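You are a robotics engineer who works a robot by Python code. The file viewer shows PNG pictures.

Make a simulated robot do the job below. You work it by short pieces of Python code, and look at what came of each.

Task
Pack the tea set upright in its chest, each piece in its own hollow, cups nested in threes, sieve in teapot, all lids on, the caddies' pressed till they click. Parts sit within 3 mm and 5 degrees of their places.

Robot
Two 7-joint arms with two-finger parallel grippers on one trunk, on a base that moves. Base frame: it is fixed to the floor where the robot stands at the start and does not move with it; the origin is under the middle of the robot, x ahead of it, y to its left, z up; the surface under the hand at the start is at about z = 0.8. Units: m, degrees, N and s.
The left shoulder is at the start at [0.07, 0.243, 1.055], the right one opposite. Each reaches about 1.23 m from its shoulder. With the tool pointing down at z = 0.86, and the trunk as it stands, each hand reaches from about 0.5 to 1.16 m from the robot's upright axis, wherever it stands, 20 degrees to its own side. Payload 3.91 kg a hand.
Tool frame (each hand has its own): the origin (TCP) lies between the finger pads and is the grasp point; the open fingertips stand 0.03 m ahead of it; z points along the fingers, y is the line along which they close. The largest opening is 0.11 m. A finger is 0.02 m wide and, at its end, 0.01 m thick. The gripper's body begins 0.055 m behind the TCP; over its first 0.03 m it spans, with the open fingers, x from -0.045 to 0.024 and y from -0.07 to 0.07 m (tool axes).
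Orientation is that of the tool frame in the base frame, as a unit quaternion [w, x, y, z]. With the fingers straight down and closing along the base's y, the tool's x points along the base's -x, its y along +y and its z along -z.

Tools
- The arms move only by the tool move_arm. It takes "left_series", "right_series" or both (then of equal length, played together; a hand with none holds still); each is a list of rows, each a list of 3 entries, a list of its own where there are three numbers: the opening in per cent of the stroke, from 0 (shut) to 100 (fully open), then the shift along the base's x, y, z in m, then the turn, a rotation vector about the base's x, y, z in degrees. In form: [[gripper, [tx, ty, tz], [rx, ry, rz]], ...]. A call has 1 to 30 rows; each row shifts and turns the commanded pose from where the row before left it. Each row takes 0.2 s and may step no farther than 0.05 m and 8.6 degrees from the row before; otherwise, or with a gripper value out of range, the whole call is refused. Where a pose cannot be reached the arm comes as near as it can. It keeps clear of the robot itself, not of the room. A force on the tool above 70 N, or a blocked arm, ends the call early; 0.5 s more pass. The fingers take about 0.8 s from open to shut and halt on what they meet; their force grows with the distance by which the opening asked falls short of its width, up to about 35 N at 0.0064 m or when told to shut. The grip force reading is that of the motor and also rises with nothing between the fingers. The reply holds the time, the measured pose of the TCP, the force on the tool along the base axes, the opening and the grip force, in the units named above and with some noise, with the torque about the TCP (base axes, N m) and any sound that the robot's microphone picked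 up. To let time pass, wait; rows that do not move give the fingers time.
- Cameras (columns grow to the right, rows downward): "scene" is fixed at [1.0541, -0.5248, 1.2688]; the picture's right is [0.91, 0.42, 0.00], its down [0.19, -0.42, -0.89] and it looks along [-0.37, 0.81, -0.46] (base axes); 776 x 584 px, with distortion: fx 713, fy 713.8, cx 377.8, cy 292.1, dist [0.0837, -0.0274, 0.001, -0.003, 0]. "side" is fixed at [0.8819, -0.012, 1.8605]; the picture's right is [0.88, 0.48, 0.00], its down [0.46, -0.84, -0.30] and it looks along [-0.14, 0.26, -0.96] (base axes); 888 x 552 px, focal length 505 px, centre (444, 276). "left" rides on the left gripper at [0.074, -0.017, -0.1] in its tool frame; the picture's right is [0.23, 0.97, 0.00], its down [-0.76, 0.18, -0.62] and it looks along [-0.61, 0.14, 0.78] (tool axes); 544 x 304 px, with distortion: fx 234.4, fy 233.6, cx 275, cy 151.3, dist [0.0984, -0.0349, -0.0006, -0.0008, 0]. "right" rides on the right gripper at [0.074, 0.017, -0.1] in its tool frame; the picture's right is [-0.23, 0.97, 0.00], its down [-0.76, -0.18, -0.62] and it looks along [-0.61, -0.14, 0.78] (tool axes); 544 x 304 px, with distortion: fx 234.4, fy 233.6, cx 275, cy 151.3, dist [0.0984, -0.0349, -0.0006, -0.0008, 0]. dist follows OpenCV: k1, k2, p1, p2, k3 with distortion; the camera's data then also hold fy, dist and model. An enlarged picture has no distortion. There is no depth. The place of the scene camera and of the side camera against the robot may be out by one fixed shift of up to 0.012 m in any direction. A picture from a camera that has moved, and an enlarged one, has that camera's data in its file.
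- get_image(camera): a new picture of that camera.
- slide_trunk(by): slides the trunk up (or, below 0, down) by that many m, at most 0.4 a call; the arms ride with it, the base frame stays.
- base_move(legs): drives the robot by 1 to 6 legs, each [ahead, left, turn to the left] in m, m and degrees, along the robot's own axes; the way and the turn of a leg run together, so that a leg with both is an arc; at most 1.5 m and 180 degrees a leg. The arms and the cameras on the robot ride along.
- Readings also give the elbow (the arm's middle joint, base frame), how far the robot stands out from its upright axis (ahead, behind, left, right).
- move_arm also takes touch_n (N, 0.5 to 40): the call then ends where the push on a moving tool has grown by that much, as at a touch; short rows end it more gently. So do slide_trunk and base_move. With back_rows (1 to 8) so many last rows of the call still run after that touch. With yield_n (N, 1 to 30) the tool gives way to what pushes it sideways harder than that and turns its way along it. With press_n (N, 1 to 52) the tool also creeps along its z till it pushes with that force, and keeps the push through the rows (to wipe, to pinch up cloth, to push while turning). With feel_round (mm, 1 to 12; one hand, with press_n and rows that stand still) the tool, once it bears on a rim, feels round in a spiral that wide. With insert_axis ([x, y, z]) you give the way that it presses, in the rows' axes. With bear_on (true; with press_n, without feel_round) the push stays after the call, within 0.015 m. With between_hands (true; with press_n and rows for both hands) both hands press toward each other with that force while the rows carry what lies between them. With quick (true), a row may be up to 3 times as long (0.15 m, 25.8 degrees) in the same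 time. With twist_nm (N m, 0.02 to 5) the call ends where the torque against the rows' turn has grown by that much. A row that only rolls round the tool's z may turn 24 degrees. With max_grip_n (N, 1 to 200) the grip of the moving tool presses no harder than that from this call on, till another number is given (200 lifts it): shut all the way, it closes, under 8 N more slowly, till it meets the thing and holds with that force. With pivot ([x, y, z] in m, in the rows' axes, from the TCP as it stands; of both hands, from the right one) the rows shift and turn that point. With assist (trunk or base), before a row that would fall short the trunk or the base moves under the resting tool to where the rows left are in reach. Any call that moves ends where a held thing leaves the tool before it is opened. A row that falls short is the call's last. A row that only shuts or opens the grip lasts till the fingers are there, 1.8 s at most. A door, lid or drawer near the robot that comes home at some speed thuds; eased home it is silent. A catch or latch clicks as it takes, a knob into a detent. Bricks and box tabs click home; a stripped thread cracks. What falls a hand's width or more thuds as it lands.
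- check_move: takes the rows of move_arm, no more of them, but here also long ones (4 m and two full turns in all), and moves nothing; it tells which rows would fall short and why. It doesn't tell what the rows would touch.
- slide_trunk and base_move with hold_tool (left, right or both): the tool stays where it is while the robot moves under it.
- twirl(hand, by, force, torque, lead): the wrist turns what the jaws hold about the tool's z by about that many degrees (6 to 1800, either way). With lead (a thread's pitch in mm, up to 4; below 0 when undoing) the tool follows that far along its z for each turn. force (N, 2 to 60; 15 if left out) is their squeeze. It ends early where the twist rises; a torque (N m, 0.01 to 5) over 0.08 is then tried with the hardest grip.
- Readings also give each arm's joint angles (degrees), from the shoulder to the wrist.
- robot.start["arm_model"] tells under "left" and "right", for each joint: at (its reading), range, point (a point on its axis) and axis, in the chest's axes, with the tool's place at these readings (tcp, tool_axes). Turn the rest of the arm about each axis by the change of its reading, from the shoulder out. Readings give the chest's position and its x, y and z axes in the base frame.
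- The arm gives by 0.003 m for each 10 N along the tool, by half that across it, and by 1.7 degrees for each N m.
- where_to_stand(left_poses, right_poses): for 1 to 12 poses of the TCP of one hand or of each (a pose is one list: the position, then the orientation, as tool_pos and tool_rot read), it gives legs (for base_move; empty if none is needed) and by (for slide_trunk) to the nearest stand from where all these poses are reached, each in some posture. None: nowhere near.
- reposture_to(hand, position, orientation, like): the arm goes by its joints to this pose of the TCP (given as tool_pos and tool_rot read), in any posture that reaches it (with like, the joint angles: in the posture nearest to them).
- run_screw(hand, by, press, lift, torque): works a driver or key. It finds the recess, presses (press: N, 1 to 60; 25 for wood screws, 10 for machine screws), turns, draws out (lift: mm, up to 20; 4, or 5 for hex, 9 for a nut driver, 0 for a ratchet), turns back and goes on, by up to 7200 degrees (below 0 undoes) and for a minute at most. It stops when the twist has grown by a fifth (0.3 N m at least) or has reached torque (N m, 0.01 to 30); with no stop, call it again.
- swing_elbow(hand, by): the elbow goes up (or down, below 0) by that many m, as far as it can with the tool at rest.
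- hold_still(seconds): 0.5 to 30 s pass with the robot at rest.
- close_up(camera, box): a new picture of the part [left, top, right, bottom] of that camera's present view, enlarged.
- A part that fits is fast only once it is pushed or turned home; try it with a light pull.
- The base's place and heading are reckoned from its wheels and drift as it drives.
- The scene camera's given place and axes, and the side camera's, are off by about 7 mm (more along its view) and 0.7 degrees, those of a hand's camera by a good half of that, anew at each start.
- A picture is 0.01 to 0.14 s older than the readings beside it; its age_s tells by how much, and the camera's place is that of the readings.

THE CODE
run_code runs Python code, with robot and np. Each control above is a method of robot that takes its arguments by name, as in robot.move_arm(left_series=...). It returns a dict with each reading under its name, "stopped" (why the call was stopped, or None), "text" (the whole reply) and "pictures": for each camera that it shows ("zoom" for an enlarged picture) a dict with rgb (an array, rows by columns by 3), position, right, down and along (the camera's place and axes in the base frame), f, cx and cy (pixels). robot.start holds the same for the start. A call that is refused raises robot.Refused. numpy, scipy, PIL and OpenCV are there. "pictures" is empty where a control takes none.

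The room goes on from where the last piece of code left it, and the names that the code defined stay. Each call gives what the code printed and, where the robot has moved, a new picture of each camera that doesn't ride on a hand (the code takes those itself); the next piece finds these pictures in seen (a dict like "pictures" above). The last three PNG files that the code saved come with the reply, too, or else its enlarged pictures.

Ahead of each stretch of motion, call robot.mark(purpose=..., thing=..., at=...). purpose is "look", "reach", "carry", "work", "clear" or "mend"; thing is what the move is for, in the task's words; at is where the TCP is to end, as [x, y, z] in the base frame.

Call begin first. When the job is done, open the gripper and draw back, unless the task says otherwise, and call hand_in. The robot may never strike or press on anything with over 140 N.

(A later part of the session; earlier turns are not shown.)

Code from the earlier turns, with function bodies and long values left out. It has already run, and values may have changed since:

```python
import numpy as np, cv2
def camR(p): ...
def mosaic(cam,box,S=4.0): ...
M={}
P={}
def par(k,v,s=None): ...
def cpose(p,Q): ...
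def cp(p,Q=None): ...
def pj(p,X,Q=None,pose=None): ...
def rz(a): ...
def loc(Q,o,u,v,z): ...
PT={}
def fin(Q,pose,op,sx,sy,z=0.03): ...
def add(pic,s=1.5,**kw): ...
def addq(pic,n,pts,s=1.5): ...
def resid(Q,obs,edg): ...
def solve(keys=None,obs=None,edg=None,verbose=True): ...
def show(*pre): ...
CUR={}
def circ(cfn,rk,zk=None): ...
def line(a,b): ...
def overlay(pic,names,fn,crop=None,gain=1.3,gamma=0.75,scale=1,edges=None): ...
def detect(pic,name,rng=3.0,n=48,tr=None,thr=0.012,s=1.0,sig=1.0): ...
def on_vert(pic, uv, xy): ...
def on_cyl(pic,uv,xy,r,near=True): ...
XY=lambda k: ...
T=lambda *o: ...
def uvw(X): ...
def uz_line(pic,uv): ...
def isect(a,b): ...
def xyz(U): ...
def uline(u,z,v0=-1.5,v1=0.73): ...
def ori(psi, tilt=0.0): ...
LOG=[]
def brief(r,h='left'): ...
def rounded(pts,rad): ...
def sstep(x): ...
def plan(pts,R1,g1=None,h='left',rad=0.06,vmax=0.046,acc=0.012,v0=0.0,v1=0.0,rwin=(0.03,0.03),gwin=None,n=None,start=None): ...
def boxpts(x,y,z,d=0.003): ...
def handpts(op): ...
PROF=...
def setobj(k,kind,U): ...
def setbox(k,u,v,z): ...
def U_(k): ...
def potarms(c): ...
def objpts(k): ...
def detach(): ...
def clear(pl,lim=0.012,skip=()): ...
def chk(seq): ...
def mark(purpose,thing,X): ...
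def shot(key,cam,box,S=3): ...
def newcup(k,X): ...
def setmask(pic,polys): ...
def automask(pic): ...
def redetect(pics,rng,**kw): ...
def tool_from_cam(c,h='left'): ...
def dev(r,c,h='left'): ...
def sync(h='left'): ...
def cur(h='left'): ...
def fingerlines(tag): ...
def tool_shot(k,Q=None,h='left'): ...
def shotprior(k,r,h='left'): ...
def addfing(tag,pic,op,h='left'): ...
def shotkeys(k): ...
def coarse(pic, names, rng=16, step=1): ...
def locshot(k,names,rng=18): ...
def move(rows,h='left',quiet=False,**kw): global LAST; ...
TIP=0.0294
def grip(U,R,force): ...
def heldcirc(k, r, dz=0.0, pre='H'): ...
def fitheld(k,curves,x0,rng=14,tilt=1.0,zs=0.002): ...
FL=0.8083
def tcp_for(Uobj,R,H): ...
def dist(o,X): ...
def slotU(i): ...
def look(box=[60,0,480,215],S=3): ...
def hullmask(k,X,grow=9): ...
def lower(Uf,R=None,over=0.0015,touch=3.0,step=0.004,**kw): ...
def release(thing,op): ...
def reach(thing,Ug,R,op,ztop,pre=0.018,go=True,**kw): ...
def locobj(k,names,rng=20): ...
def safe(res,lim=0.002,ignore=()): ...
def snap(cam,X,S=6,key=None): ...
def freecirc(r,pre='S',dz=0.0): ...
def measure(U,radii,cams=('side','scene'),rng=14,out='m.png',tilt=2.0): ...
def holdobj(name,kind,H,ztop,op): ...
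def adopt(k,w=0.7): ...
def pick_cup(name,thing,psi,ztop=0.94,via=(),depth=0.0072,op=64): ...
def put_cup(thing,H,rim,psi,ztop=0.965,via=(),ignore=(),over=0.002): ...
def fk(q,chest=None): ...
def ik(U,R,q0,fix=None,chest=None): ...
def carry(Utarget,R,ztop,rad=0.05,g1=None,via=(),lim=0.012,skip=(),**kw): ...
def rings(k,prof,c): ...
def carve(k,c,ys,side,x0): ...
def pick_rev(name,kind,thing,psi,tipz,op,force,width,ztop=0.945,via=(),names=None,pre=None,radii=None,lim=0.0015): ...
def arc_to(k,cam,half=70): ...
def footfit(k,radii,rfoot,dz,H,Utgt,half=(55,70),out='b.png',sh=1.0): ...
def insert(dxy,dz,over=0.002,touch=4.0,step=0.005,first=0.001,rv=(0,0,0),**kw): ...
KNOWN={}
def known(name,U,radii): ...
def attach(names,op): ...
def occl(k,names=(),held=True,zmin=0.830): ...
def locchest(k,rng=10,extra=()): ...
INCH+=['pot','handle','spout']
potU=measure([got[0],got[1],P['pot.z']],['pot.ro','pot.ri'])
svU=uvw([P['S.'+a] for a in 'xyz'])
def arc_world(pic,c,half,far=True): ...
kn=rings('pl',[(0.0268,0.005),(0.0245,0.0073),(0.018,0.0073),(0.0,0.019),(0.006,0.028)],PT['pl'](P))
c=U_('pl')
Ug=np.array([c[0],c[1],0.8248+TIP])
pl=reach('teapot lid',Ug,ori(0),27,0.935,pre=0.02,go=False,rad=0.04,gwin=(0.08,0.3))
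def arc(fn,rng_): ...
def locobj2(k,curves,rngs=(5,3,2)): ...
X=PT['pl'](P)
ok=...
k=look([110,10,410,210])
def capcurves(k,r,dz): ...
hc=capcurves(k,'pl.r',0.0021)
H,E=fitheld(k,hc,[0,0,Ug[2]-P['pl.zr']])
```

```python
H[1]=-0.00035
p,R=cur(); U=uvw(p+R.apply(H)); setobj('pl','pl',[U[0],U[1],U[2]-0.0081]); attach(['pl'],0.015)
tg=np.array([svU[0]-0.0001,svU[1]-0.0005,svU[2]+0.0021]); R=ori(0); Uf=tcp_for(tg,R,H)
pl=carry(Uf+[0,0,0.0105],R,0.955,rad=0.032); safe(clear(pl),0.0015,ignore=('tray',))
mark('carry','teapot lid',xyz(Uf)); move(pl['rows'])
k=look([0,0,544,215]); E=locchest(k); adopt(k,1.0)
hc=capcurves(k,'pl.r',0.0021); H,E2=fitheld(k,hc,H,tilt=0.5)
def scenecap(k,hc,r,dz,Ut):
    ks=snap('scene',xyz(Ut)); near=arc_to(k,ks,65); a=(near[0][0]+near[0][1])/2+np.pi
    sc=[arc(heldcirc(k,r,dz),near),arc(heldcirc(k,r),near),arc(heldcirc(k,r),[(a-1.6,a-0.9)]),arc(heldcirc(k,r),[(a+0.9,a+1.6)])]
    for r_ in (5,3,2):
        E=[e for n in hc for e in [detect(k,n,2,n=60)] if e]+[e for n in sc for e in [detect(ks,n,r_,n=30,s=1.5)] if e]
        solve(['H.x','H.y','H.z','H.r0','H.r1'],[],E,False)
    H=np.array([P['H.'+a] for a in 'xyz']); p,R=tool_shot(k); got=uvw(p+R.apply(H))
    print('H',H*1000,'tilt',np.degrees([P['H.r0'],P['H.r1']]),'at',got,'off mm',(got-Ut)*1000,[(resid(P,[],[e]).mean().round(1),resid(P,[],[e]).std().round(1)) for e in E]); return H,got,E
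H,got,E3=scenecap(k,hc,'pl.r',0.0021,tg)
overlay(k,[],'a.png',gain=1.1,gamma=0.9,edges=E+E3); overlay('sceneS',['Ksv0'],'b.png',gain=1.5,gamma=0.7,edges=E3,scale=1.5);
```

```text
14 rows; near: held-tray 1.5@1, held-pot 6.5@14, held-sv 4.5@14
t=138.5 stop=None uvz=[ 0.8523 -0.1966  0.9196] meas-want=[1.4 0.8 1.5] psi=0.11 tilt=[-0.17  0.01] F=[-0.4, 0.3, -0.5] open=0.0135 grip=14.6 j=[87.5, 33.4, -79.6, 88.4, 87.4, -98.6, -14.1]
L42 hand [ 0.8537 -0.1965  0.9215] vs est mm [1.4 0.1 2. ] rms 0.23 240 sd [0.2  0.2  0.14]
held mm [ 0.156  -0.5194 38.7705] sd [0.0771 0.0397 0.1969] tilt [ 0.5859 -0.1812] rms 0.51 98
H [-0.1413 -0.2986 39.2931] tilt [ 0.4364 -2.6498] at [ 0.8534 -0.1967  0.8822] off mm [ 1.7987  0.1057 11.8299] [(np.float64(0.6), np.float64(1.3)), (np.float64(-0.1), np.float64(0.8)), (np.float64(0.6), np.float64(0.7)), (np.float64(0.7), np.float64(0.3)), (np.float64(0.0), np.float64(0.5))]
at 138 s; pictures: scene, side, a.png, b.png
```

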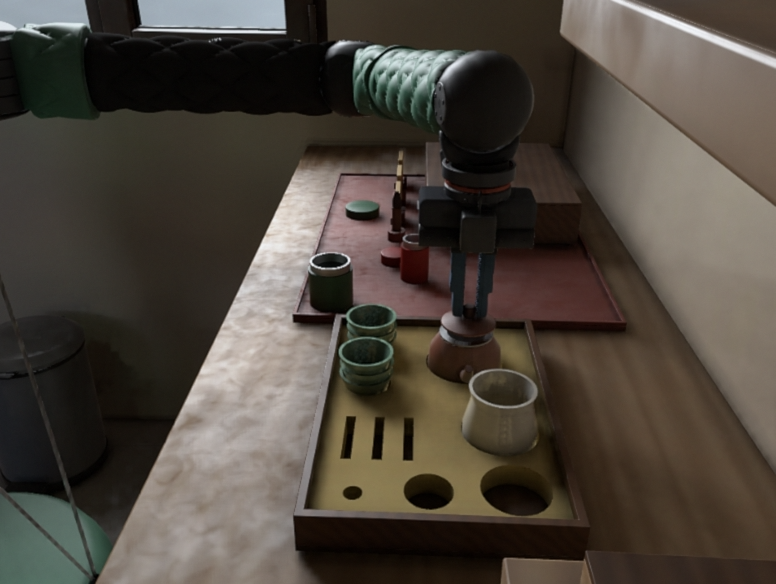

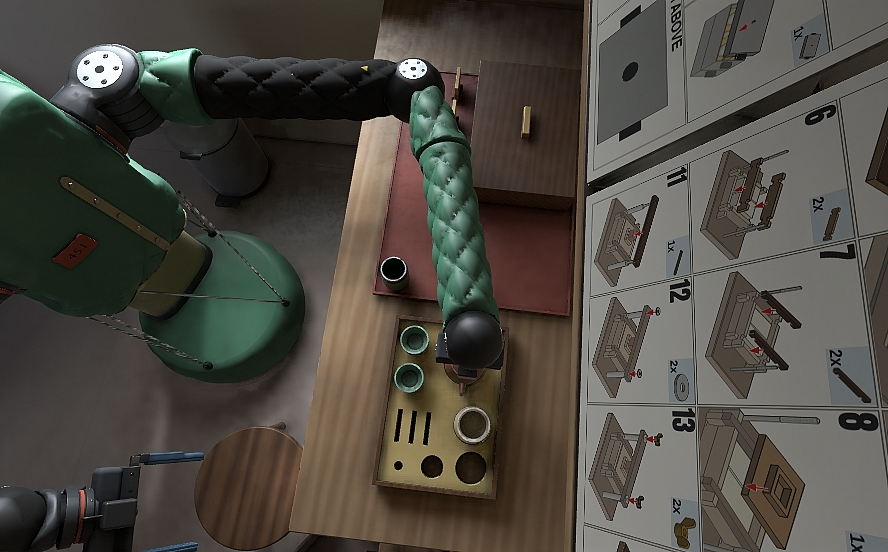

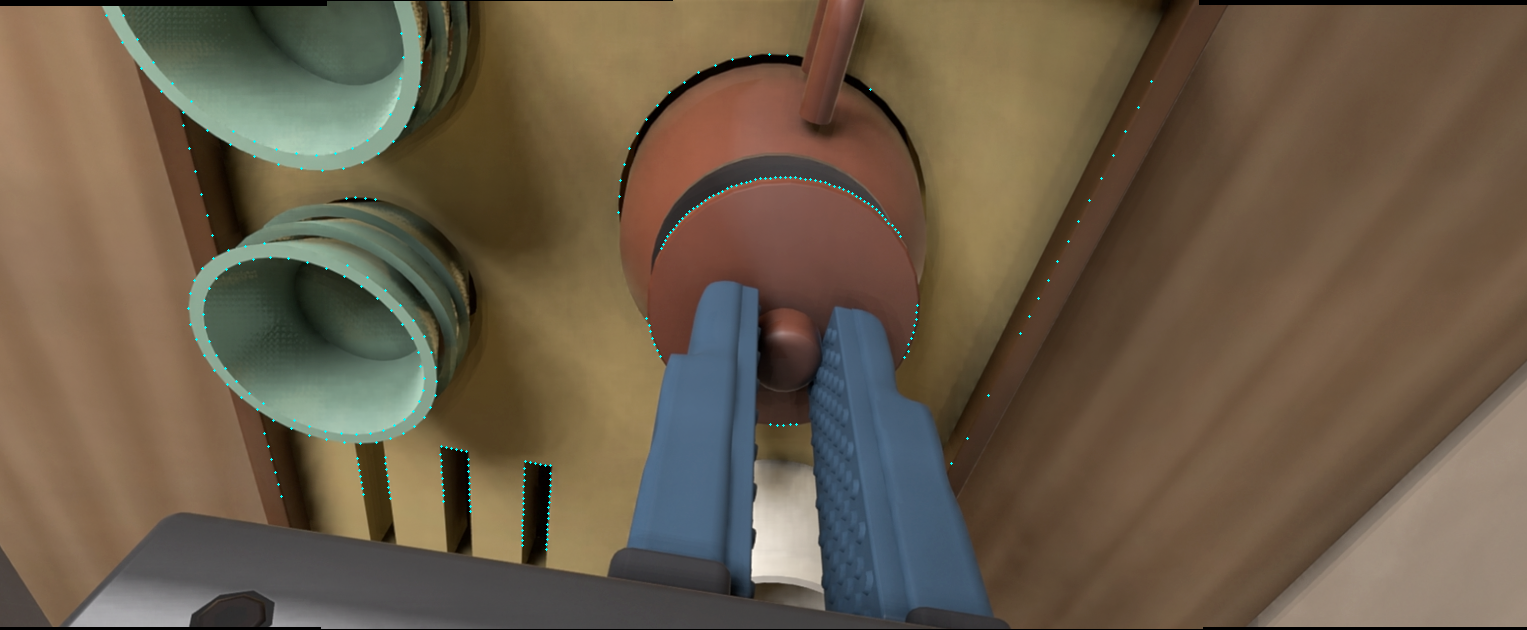

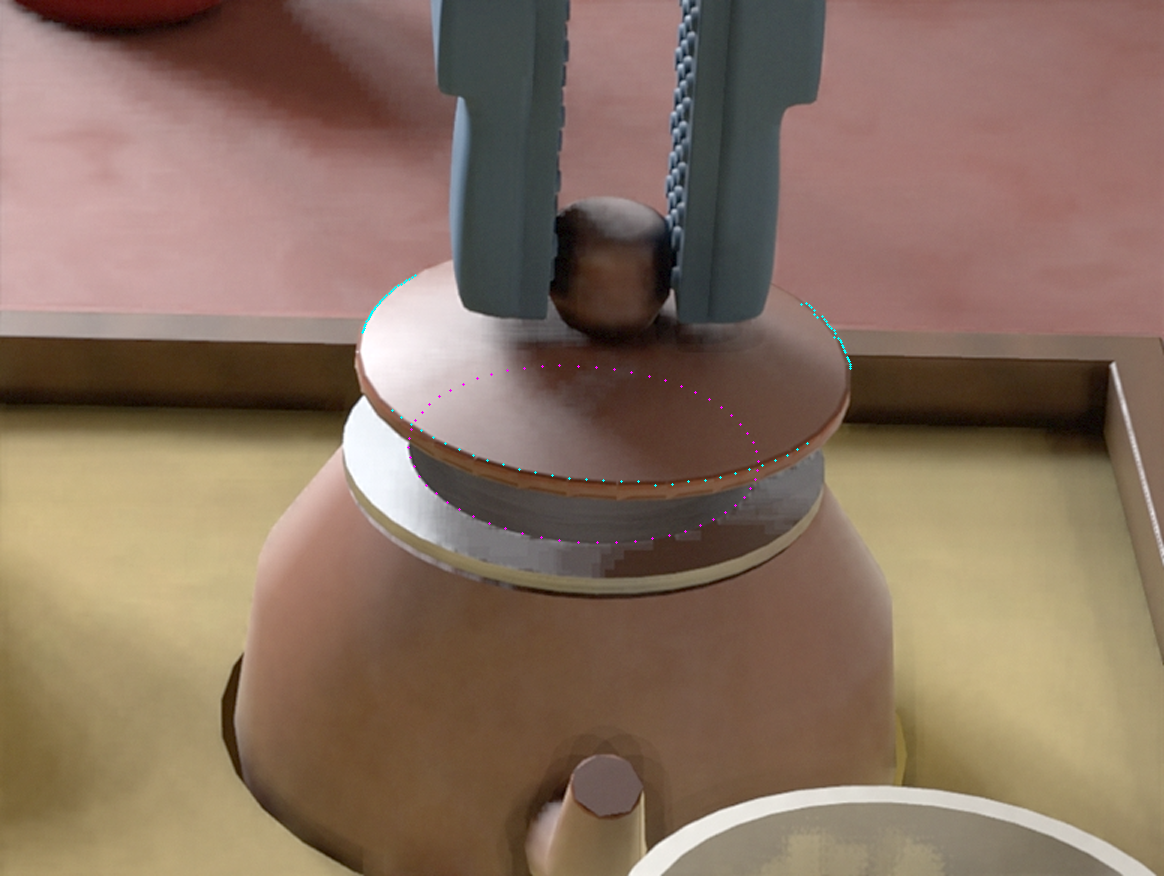

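```python
r=insert((-0.0016,-0.0007),0.0122,over=0.002,touch=3,step=0.004)
k=look([0,0,544,215]); E=locchest(k); adopt(k,1.0)
hc=capcurves(k,'pl.r',0.0021); H,E2=fitheld(k,hc,[0,-0.0004,0.0387],tilt=0.5); p,R=tool_shot(k); got=uvw(p+R.apply(H)); print(got,(got-tg)*1000,(got-potU)*1000)
snap('scene',xyz(tg)); overlay('sceneS',[heldcirc(k,'pl.r')],'b.png',gain=1.5,gamma=0.7,scale=1.5);
```

```text
t=140.2 stop=stopped in row 5 (left hand): the force on the tool changed by as much as was asked; the commanded pose now lies on the row's line, as far along as the tool got uvz=[ 0.8516 -0.1956  0.9089] meas-want=[-0.5  1.6  1.6] psi=0.15 tilt=[-0.08 -0.01] F=[-0.1, -0.7, 0.1] open=0.0135 grip=14.1 j=[86.7, 33.6, -79.7, 88.8, 86.8, -98.0, -13.9]
   | stopped in row 5 (left hand): the force on the tool changed by as much as was asked; the commanded pose now lies on the row's line, as far along as the tool got
L43 hand [ 0.8517 -0.1957  0.9097] vs est mm [ 0.1 -0.1  0.8] rms 0.24 212 sd [0.18 0.18 0.11]
held mm [-0.5767 -0.4866 38.508 ] sd [0.0793 0.0402 0.1941] tilt [-0.464   2.0558] rms 0.56 98
[ 0.8512 -0.1962  0.8712] [-0.4041  0.5324  0.7954] [-0.2035  1.8112  4.9486]
at 140 s; pictures: scene, side, b.png
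```

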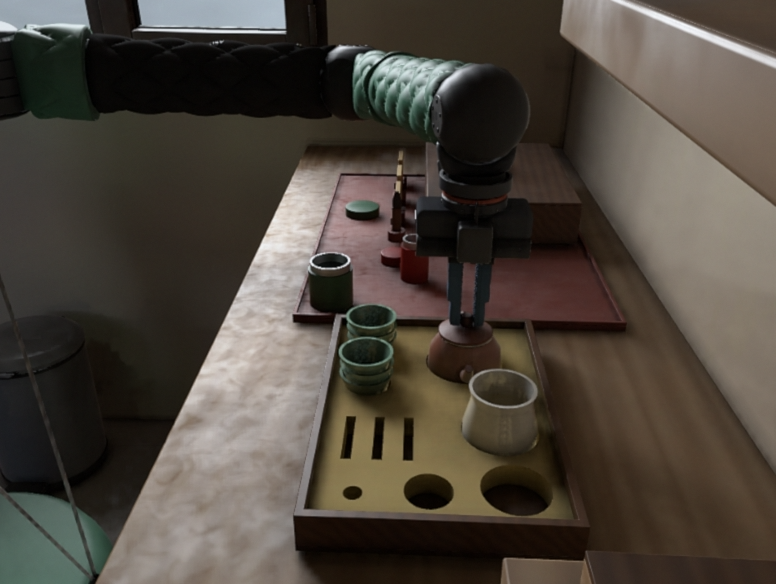

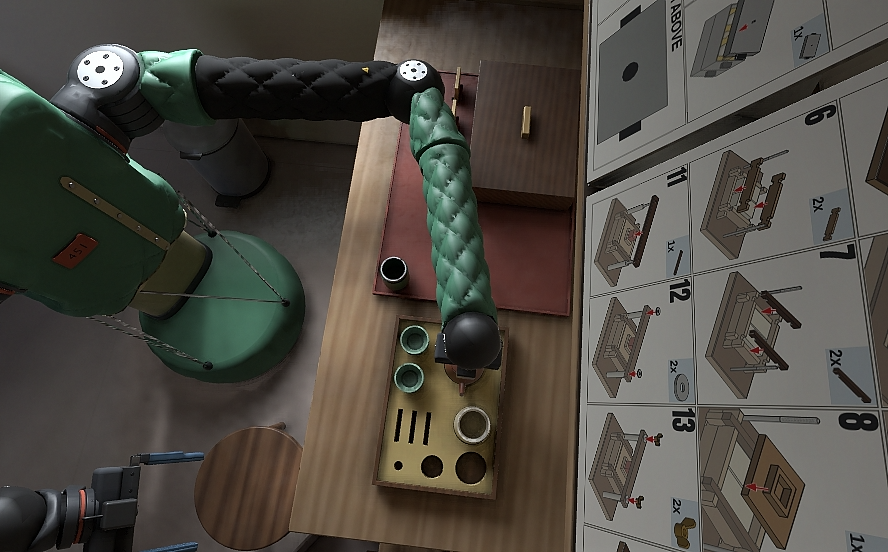

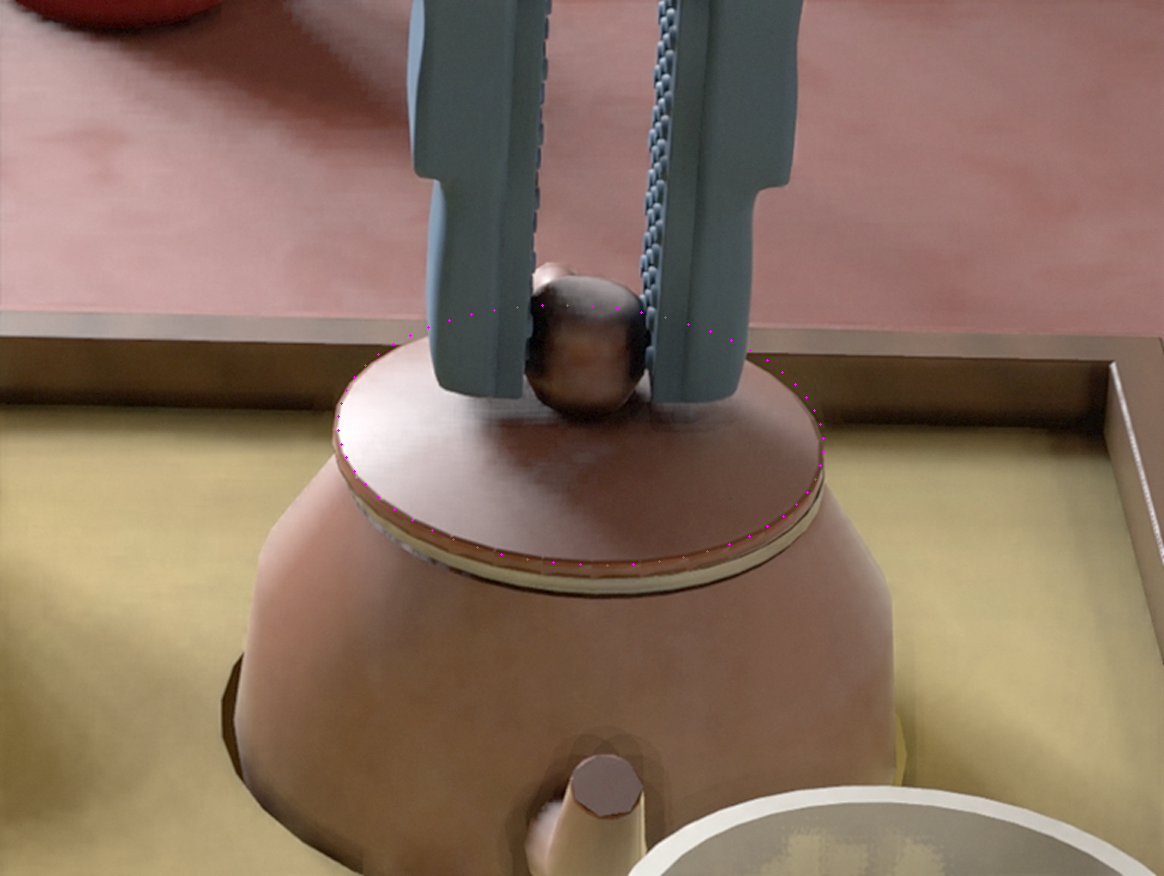

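```python
release('teapot lid',22); setobj('pl','pl',[got[0],got[1],svU[2]-0.006]); INCH.append('pl'); KNOWN.pop('sv',None)
H=pick_rev('gc','gc','green caddy',0,0.846,65,16,0.056,0.955)
plU=measure([got[0],got[1],svU[2]+0.0021],['pl.r'],out='m.png')
hg=U_('hg'); R=ori(0); Uf=tcp_for([hg[0],hg[1],P['gc.z']],R,H)
pl=carry(Uf+[0,0,0.0219+0.005],R,0.98,rad=0.05); res=clear(pl)
```

```text
t=140.7 stop=None uvz=[ 0.8516 -0.1955  0.9094] meas-want=[-0.3  0.7 -1.2] psi=0.15 tilt=[-0.11  0.1 ] F=[0.0, -0.5, -0.3] open=0.0245 grip=0.1 j=[86.7, 33.6, -79.8, 88.8, 86.8, -98.1, -13.9]
11 rows; near: hand-pl 4.3@1
t=144.0 stop=None uvz=[ 0.6856 -0.0282  0.9092] meas-want=[-1.  -1.6 -1.8] psi=-0.34 tilt=[-0.06 -0.34] F=[-0.7, -0.3, -0.1] open=0.0714 grip=0.1 j=[84.7, 54.5, -77.7, 121.5, 91.2, -97.9, -2.4]
L44 hand [ 0.6858 -0.0304  0.9077] vs est mm [ 0.2 -2.3 -1.5] rms 0.51 92
5 rows; near: 
t=146.7 stop=None uvz=[ 0.6858 -0.0277  0.8756] meas-want=[-0.1  0.5  0.7] psi=0.09 tilt=[0.11 0.37] F=[0.5, -0.1, -0.3] open=0.0558 grip=13.5 j=[82.4, 54.8, -78.9, 121.8, 88.4, -96.7, -2.1]
held mm [-0.2012 -0.2327  4.7899] sd [0.075  0.0307 0.1195] tilt [0.2159 0.0063] rms 0.6 134
measured [ 0.8511 -0.1966  0.8707] off mm [-0.1 -0.4  0.3] tilt [-0.3  0.1] rms 0.86 143
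17 rows; near: held-tray 2.2@1, held-wS 12.0@16, held-foam 4.5@17
at 147 s; pictures: scene, side, a.png, b.png, m.png
```

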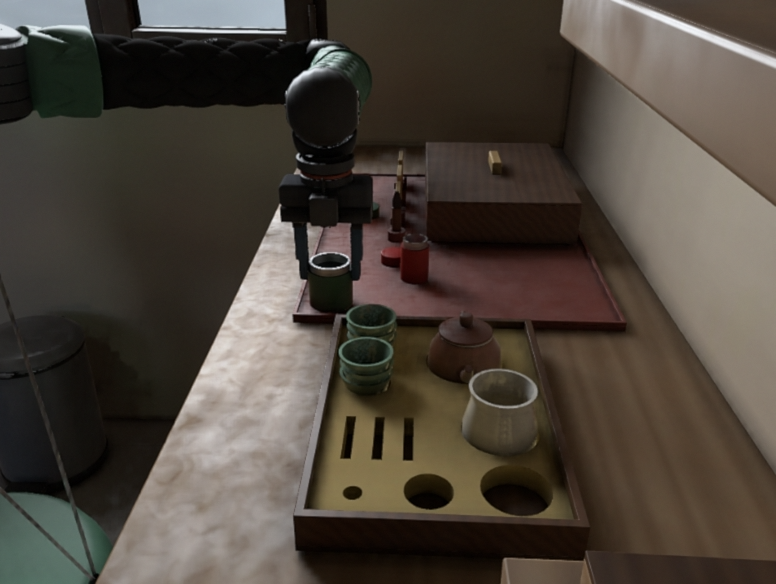

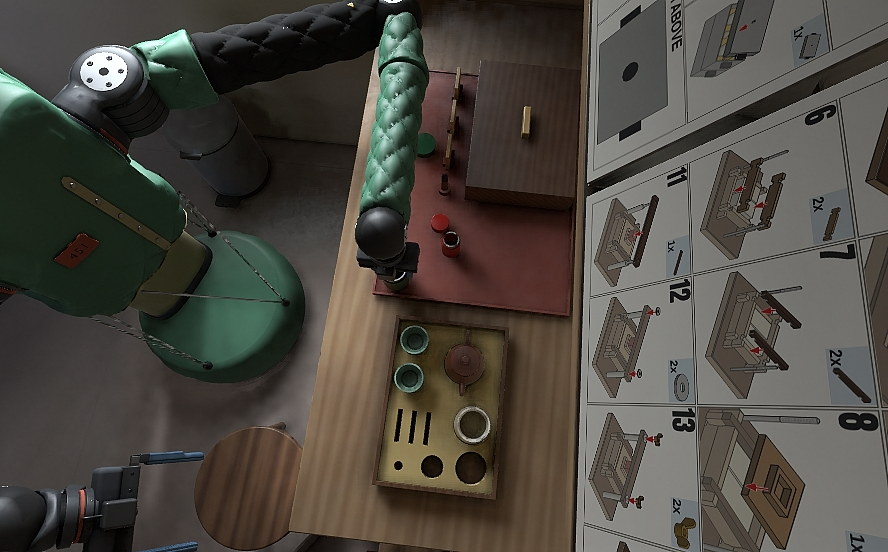

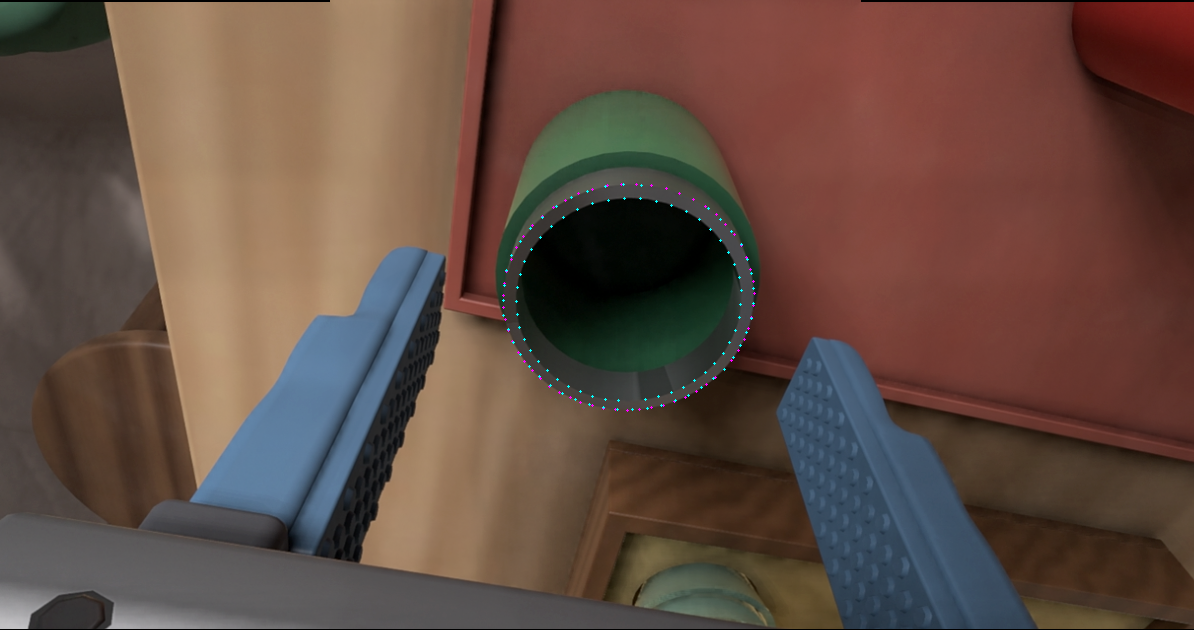

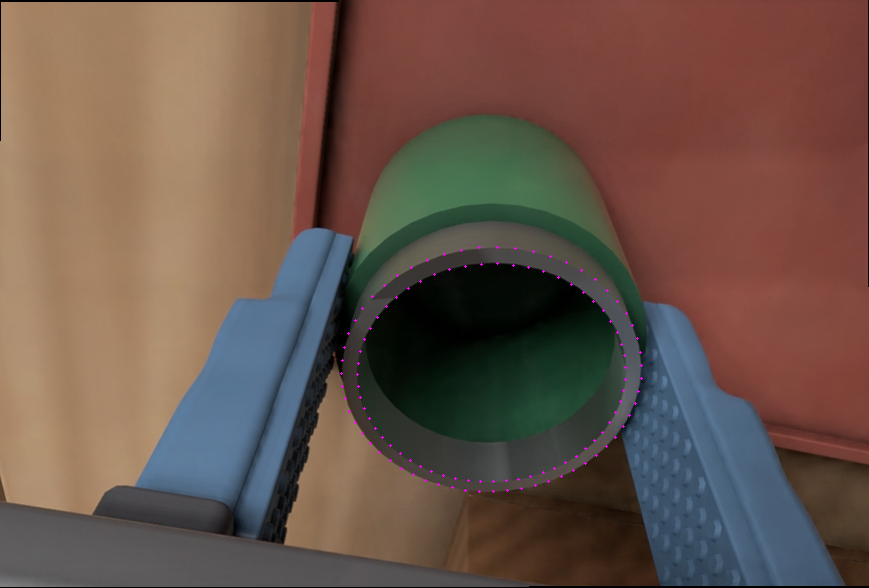

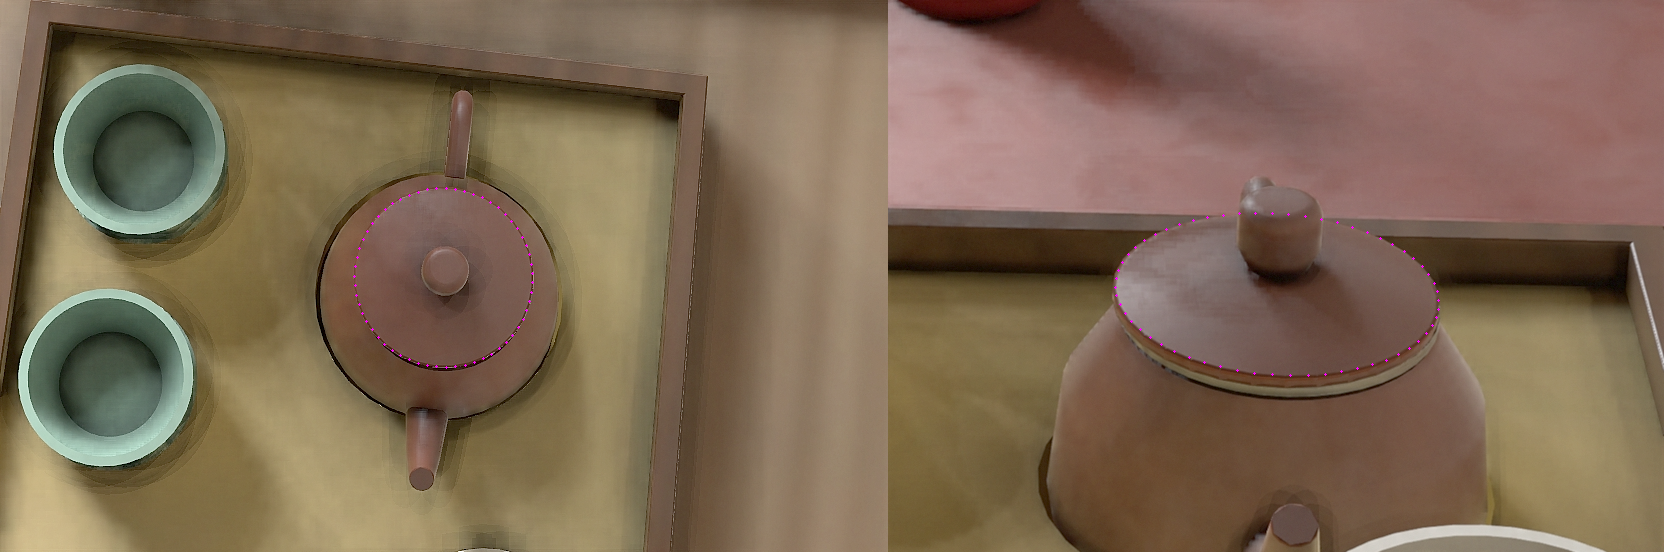

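```python
safe(res,0.0015,ignore=('tray',)); mark('carry','green caddy',xyz(Uf)); move(pl['rows'])
k=look([0,0,544,215]); E=locchest(k); adopt(k,1.0)
H,foot,rim,E2=footfit(k,['gc.ro','gc.ri'],0.0287,0.0608,H,hg)
overlay(k,[],'a.png',gain=1.1,gamma=0.9,edges=E+E2);
```

```text
t=151.0 stop=None uvz=[ 0.8851 -0.3906  0.9025] meas-want=[0.2 1.4 2. ] psi=0.06 tilt=[0.07 0.31] F=[-0.5, -0.7, -0.5] open=0.0558 grip=12.7 j=[89.5, 11.6, -82.4, 61.4, 85.6, -96.1, -19.1]
L46 hand [ 0.8857 -0.3907  0.9032] vs est mm [ 0.6 -0.1  0.8] rms 0.51 190 sd [0.19 0.19 0.17]
held mm [-0.2013 -0.2278  4.7288] sd [0.0761 0.031  0.1213] tilt [0.3826 0.0018] rms 0.6 131
foot [ 0.8852 -0.3911  0.8374] off mm [0.38 0.12 7.17] rim-foot [ 0.3 -0.1 60.8] res [(np.float64(0.3), np.float64(0.3)), (np.float64(-0.7), np.float64(0.2)), (np.float64(-0.4), np.float64(0.3)), (np.float64(-0.3), np.float64(0.5))]
at 151 s; pictures: scene, side, b.png, a.png
```

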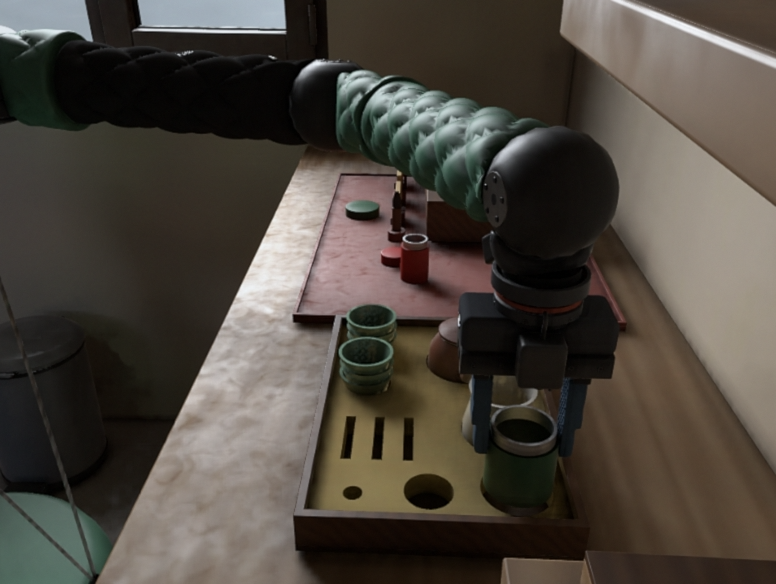

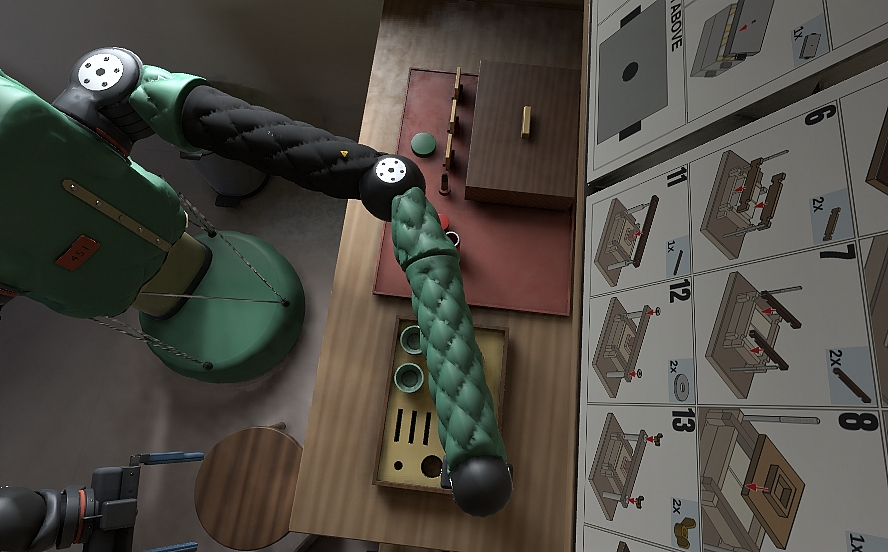

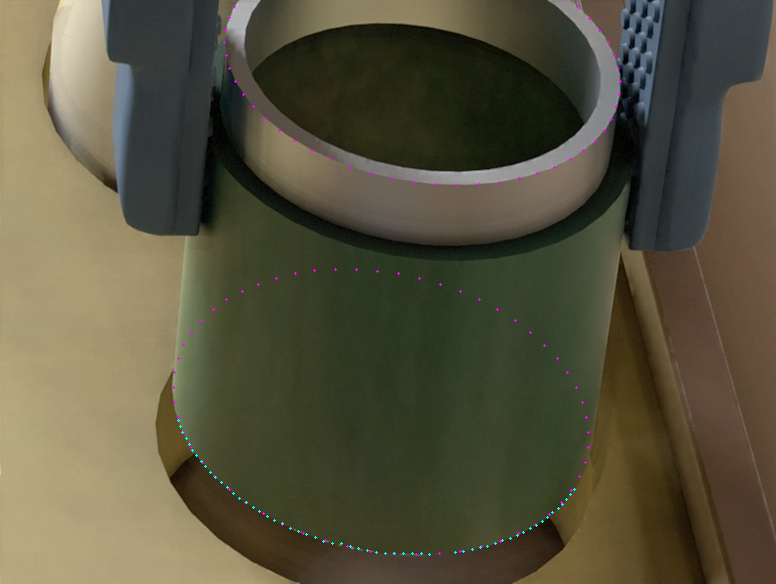

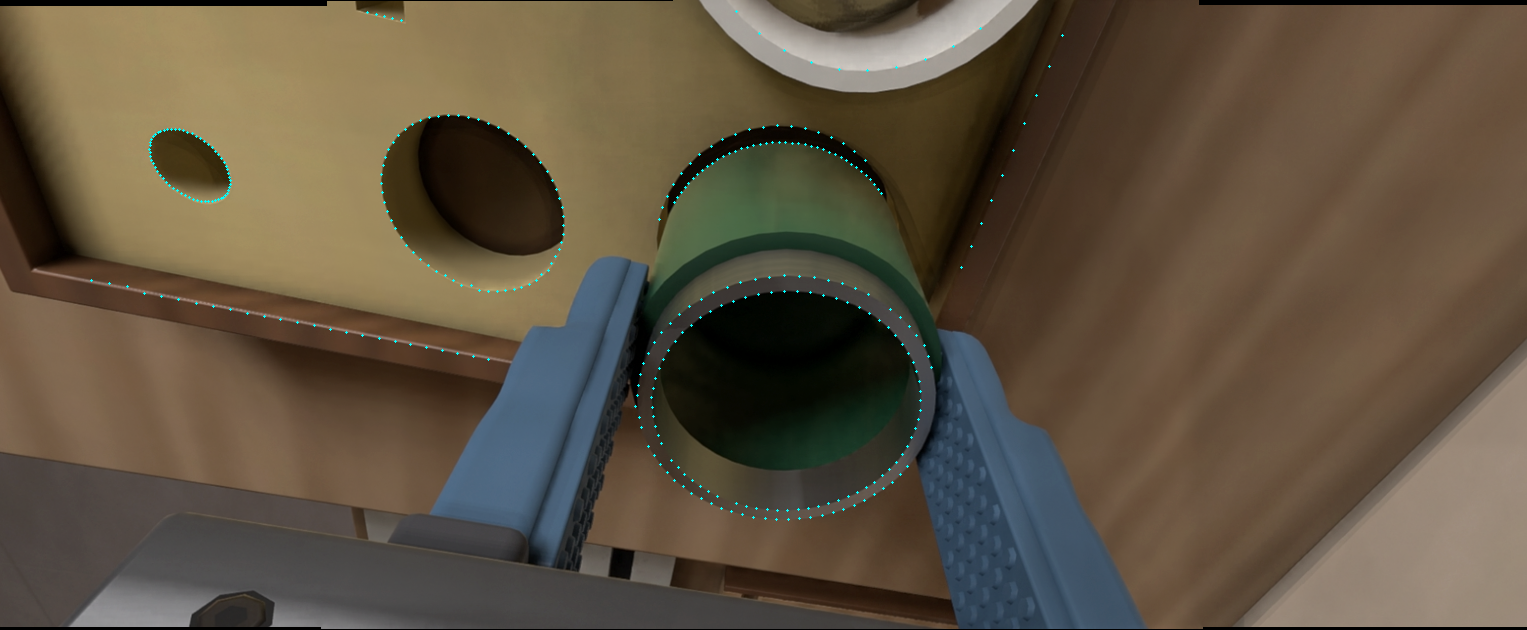

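```python
r=insert((-0.0003,-0.0005),rim[2]-P['gc.z'],touch=4)
k=look([0,0,544,215]); E=locchest(k); adopt(k,1.0); hc=[heldcirc(k,'gc.ro'),heldcirc(k,'gc.ri')]; H,_=fitheld(k,hc,H); p,R=tool_shot(k); got=uvw(p+R.apply(H)); print(got,(got-[hg[0],hg[1],P['gc.z']])*1000)
```

```text
t=152.5 stop=stopped in row 5 (left hand): the force on the tool changed by as much as was asked; the commanded pose now lies on the row's line, as far along as the tool got uvz=[ 0.8835 -0.3907  0.8916] meas-want=[-1.9  0.6 18.3] psi=0.10 tilt=[0.19 0.45] F=[0.4, 0.9, -0.9] open=0.0556 grip=16.5 j=[88.8, 11.6, -82.5, 61.7, 84.9, -95.8, -18.8]
   | stopped in row 5 (left hand): the force on the tool changed by as much as was asked; the commanded pose now lies on the row's line, as far along as the tool got
L47 hand [ 0.8843 -0.3911  0.8922] vs est mm [ 0.8 -0.5  0.6] rms 0.57 188 sd [0.17 0.18 0.15]
held mm [ 0.4098 -0.1017  4.4991] sd [0.075  0.0316 0.1222] tilt [ 0.807  -1.4654] rms 0.62 128
[ 0.8842 -0.3907  0.8877] [-0.6309  0.4785 17.4246]
at 152 s; pictures: scene, side, 764_zoom.png, 765_zoom.png, 766_zoom.png
```

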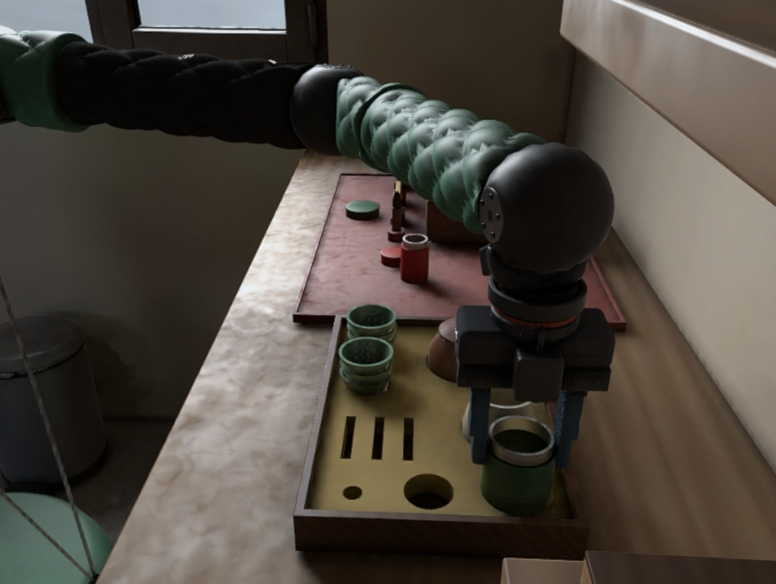

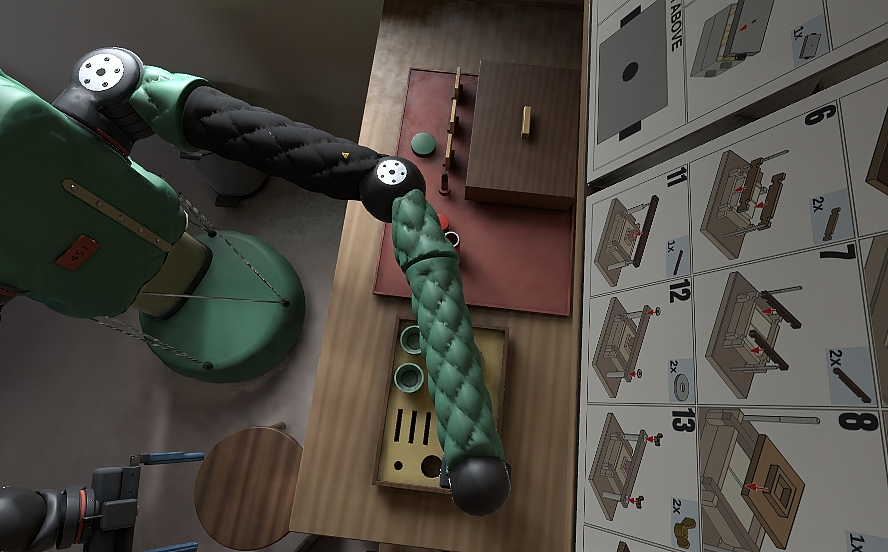

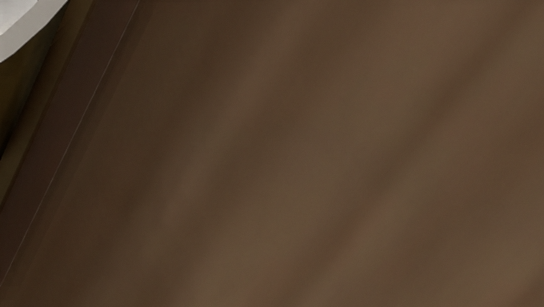

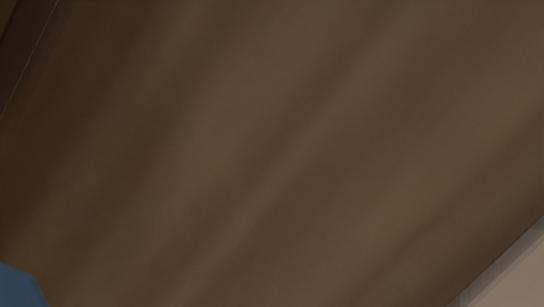

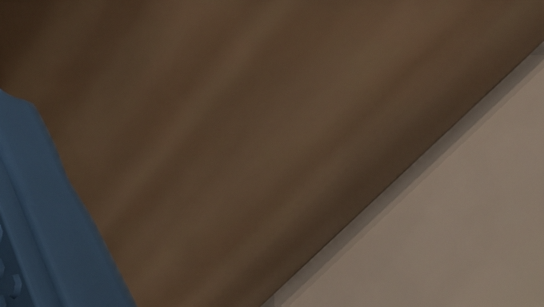

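```python
snap('scene',xyz([hg[0],hg[1],0.848])); sh_=heldcirc(k,0.0288,0.0101); ft=heldcirc(k,0.0287,0.0608)
overlay('sceneS',[hc[0],sh_,ft,'hg'],'b.png',gain=1.6,gamma=0.65,scale=1.4); overlay(k,[hc[0],sh_,ft,'hg'],'a.png',(550,50,1050,560),gain=1.4,gamma=0.7,scale=2)
print(uvw(ft(P,np.linspace(0,2*np.pi,8,endpoint=False)).mean(0))-hg); print(LOG[-1])
```

```text
[-0.0013 -0.0006 -0.0033]
time_s: 152.5
left_tool_pos: [0.9649, -0.0439, 0.8915]
left_tool_rot: [-0.002, 0.564, 0.826, 0.003]
left_wrist_force: [0.4, 0.9, -0.9]
left_torque: [0.07, -0.05, 0.04]
left_opening: 0.0556
left_grip_force: 16.5
left_joint angles: [88.8, 11.6, -82.5, 61.7, 84.9, -95.8, -18.8]
left_elbow: [0.6067, 0.3162, 1.0458]
right_tool_pos: [0.601, -0.273, 1.0714]
right_tool_rot: [0.391, -0.246, 0.88, 0.113]
right_wrist_force: [-0.1, 0.3, 0.7]
right_torque: [0.01, 0.01, 0.0]
right_opening: 0.1097
right_grip_force: 0.1
right_joint angles: [90.7, 76.6, -67.9, 138.6, -99.3, 64.1, -144.3]
right_elbow: [0.2283, -0.7605, 1.0694]
left joints allow a turn about the tool's z of: [150.0, -190.0]
trunk travel left (down, up): [-0.496, 0.444]
robot x, y, heading: [-0.0012, 0.0013, -0.1]
stands out: [1.027, 0.27, 0.401, 0.85]
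chest position: [0.0098, -0.0031, 1.0494]
chest axes: [[1.0, 0.0, -0.0097], [0.0, 1.0, 0.0035], [0.0097, -0.0035, 0.9999]]
stopped in row 5 (left hand): the force on the tool changed by as much as was asked; the commanded pose now lies on the row's line, as far along as the tool got
at 152 s; pictures: b.png, a.png
```

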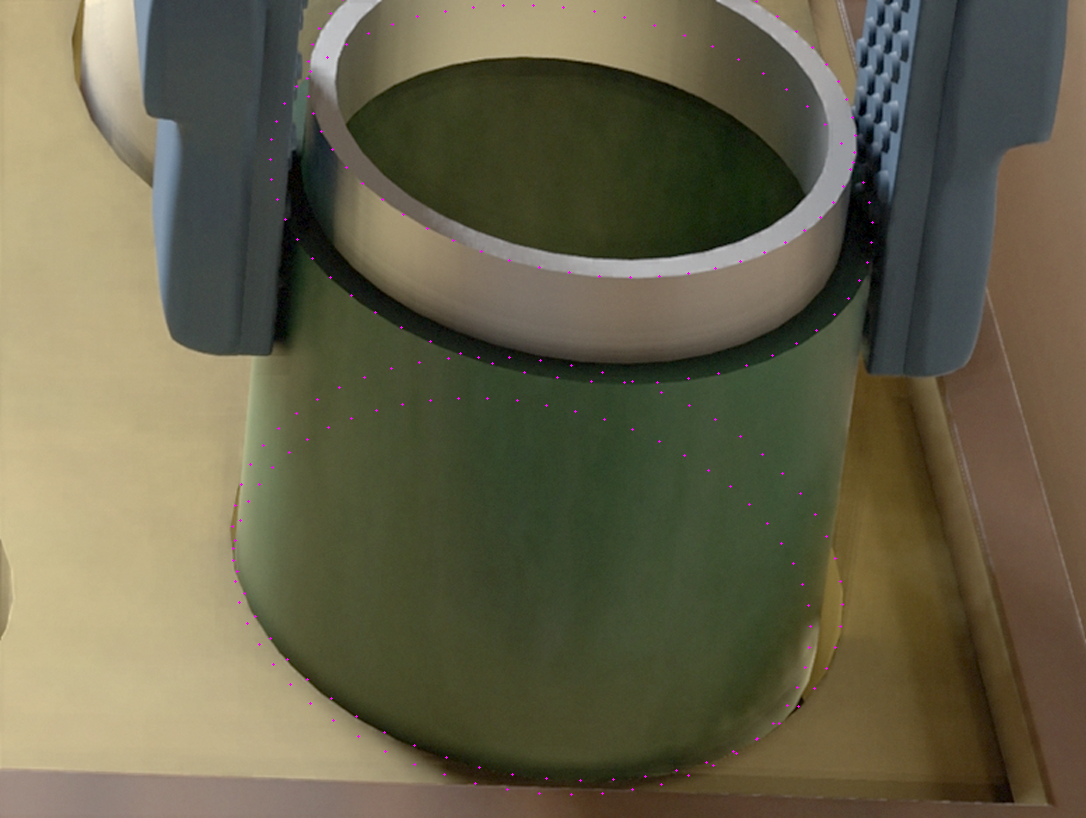

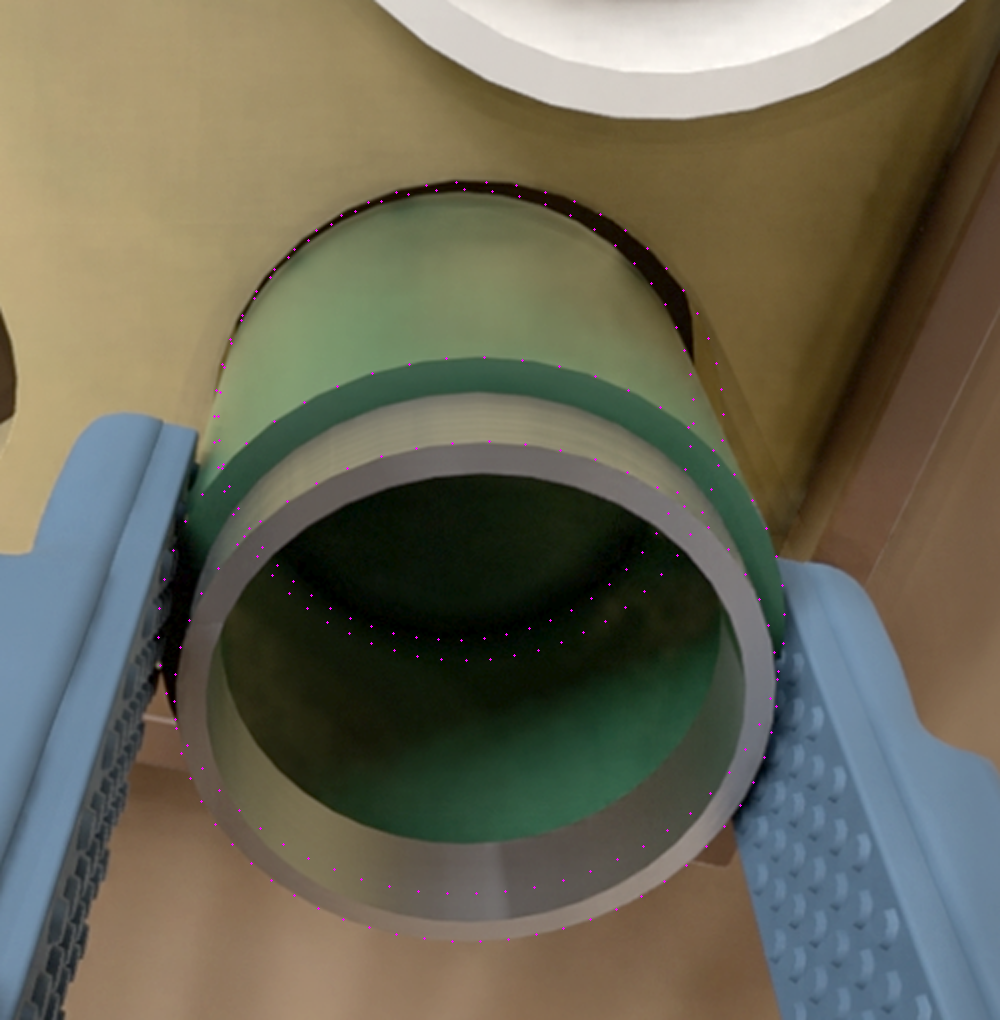

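```python
r=insert((0.0009,0.0001),0.0174,touch=5,first=0.0005,step=0.004)
k=look([0,0,544,215]); E=locchest(k); adopt(k,1.0); hc=[heldcirc(k,'gc.ro'),heldcirc(k,'gc.ri')]; H,_=fitheld(k,hc,H); p,R=tool_shot(k); got=uvw(p+R.apply(H)); print(got,(got-[hg[0],hg[1],P['gc.z']])*1000)
snap('scene',xyz([hg[0],hg[1],0.848])); overlay('sceneS',hc[:1],'b.png',gain=1.6,gamma=0.65);
```

```text
t=153.7 stop=stopped in row 4 (left hand): the force on the tool changed by as much as was asked; the commanded pose now lies on the row's line, as far along as the tool got uvz=[ 0.8844 -0.3903  0.8916] meas-want=[-0.8  0.7 18.8] psi=0.17 tilt=[0.22 0.57] F=[1.2, 1.7, -0.6] open=0.0556 grip=16.6 j=[88.7, 11.5, -82.4, 61.7, 84.7, -95.9, -18.8]
   | stopped in row 4 (left hand): the force on the tool changed by as much as was asked; the commanded pose now lies on the row's line, as far along as the tool got
L48 hand [ 0.8846 -0.391   0.8917] vs est mm [ 0.2 -0.7  0. ] rms 0.55 183 sd [0.17 0.18 0.16]
held mm [ 0.7434 -0.096   4.3752] sd [0.0721 0.0305 0.1178] tilt [ 0.7311 -2.4036] rms 0.59 132
[ 0.8846 -0.3902  0.8873] [-0.2815  0.9913 17.0261]
at 154 s; pictures: scene, side, b.png
```

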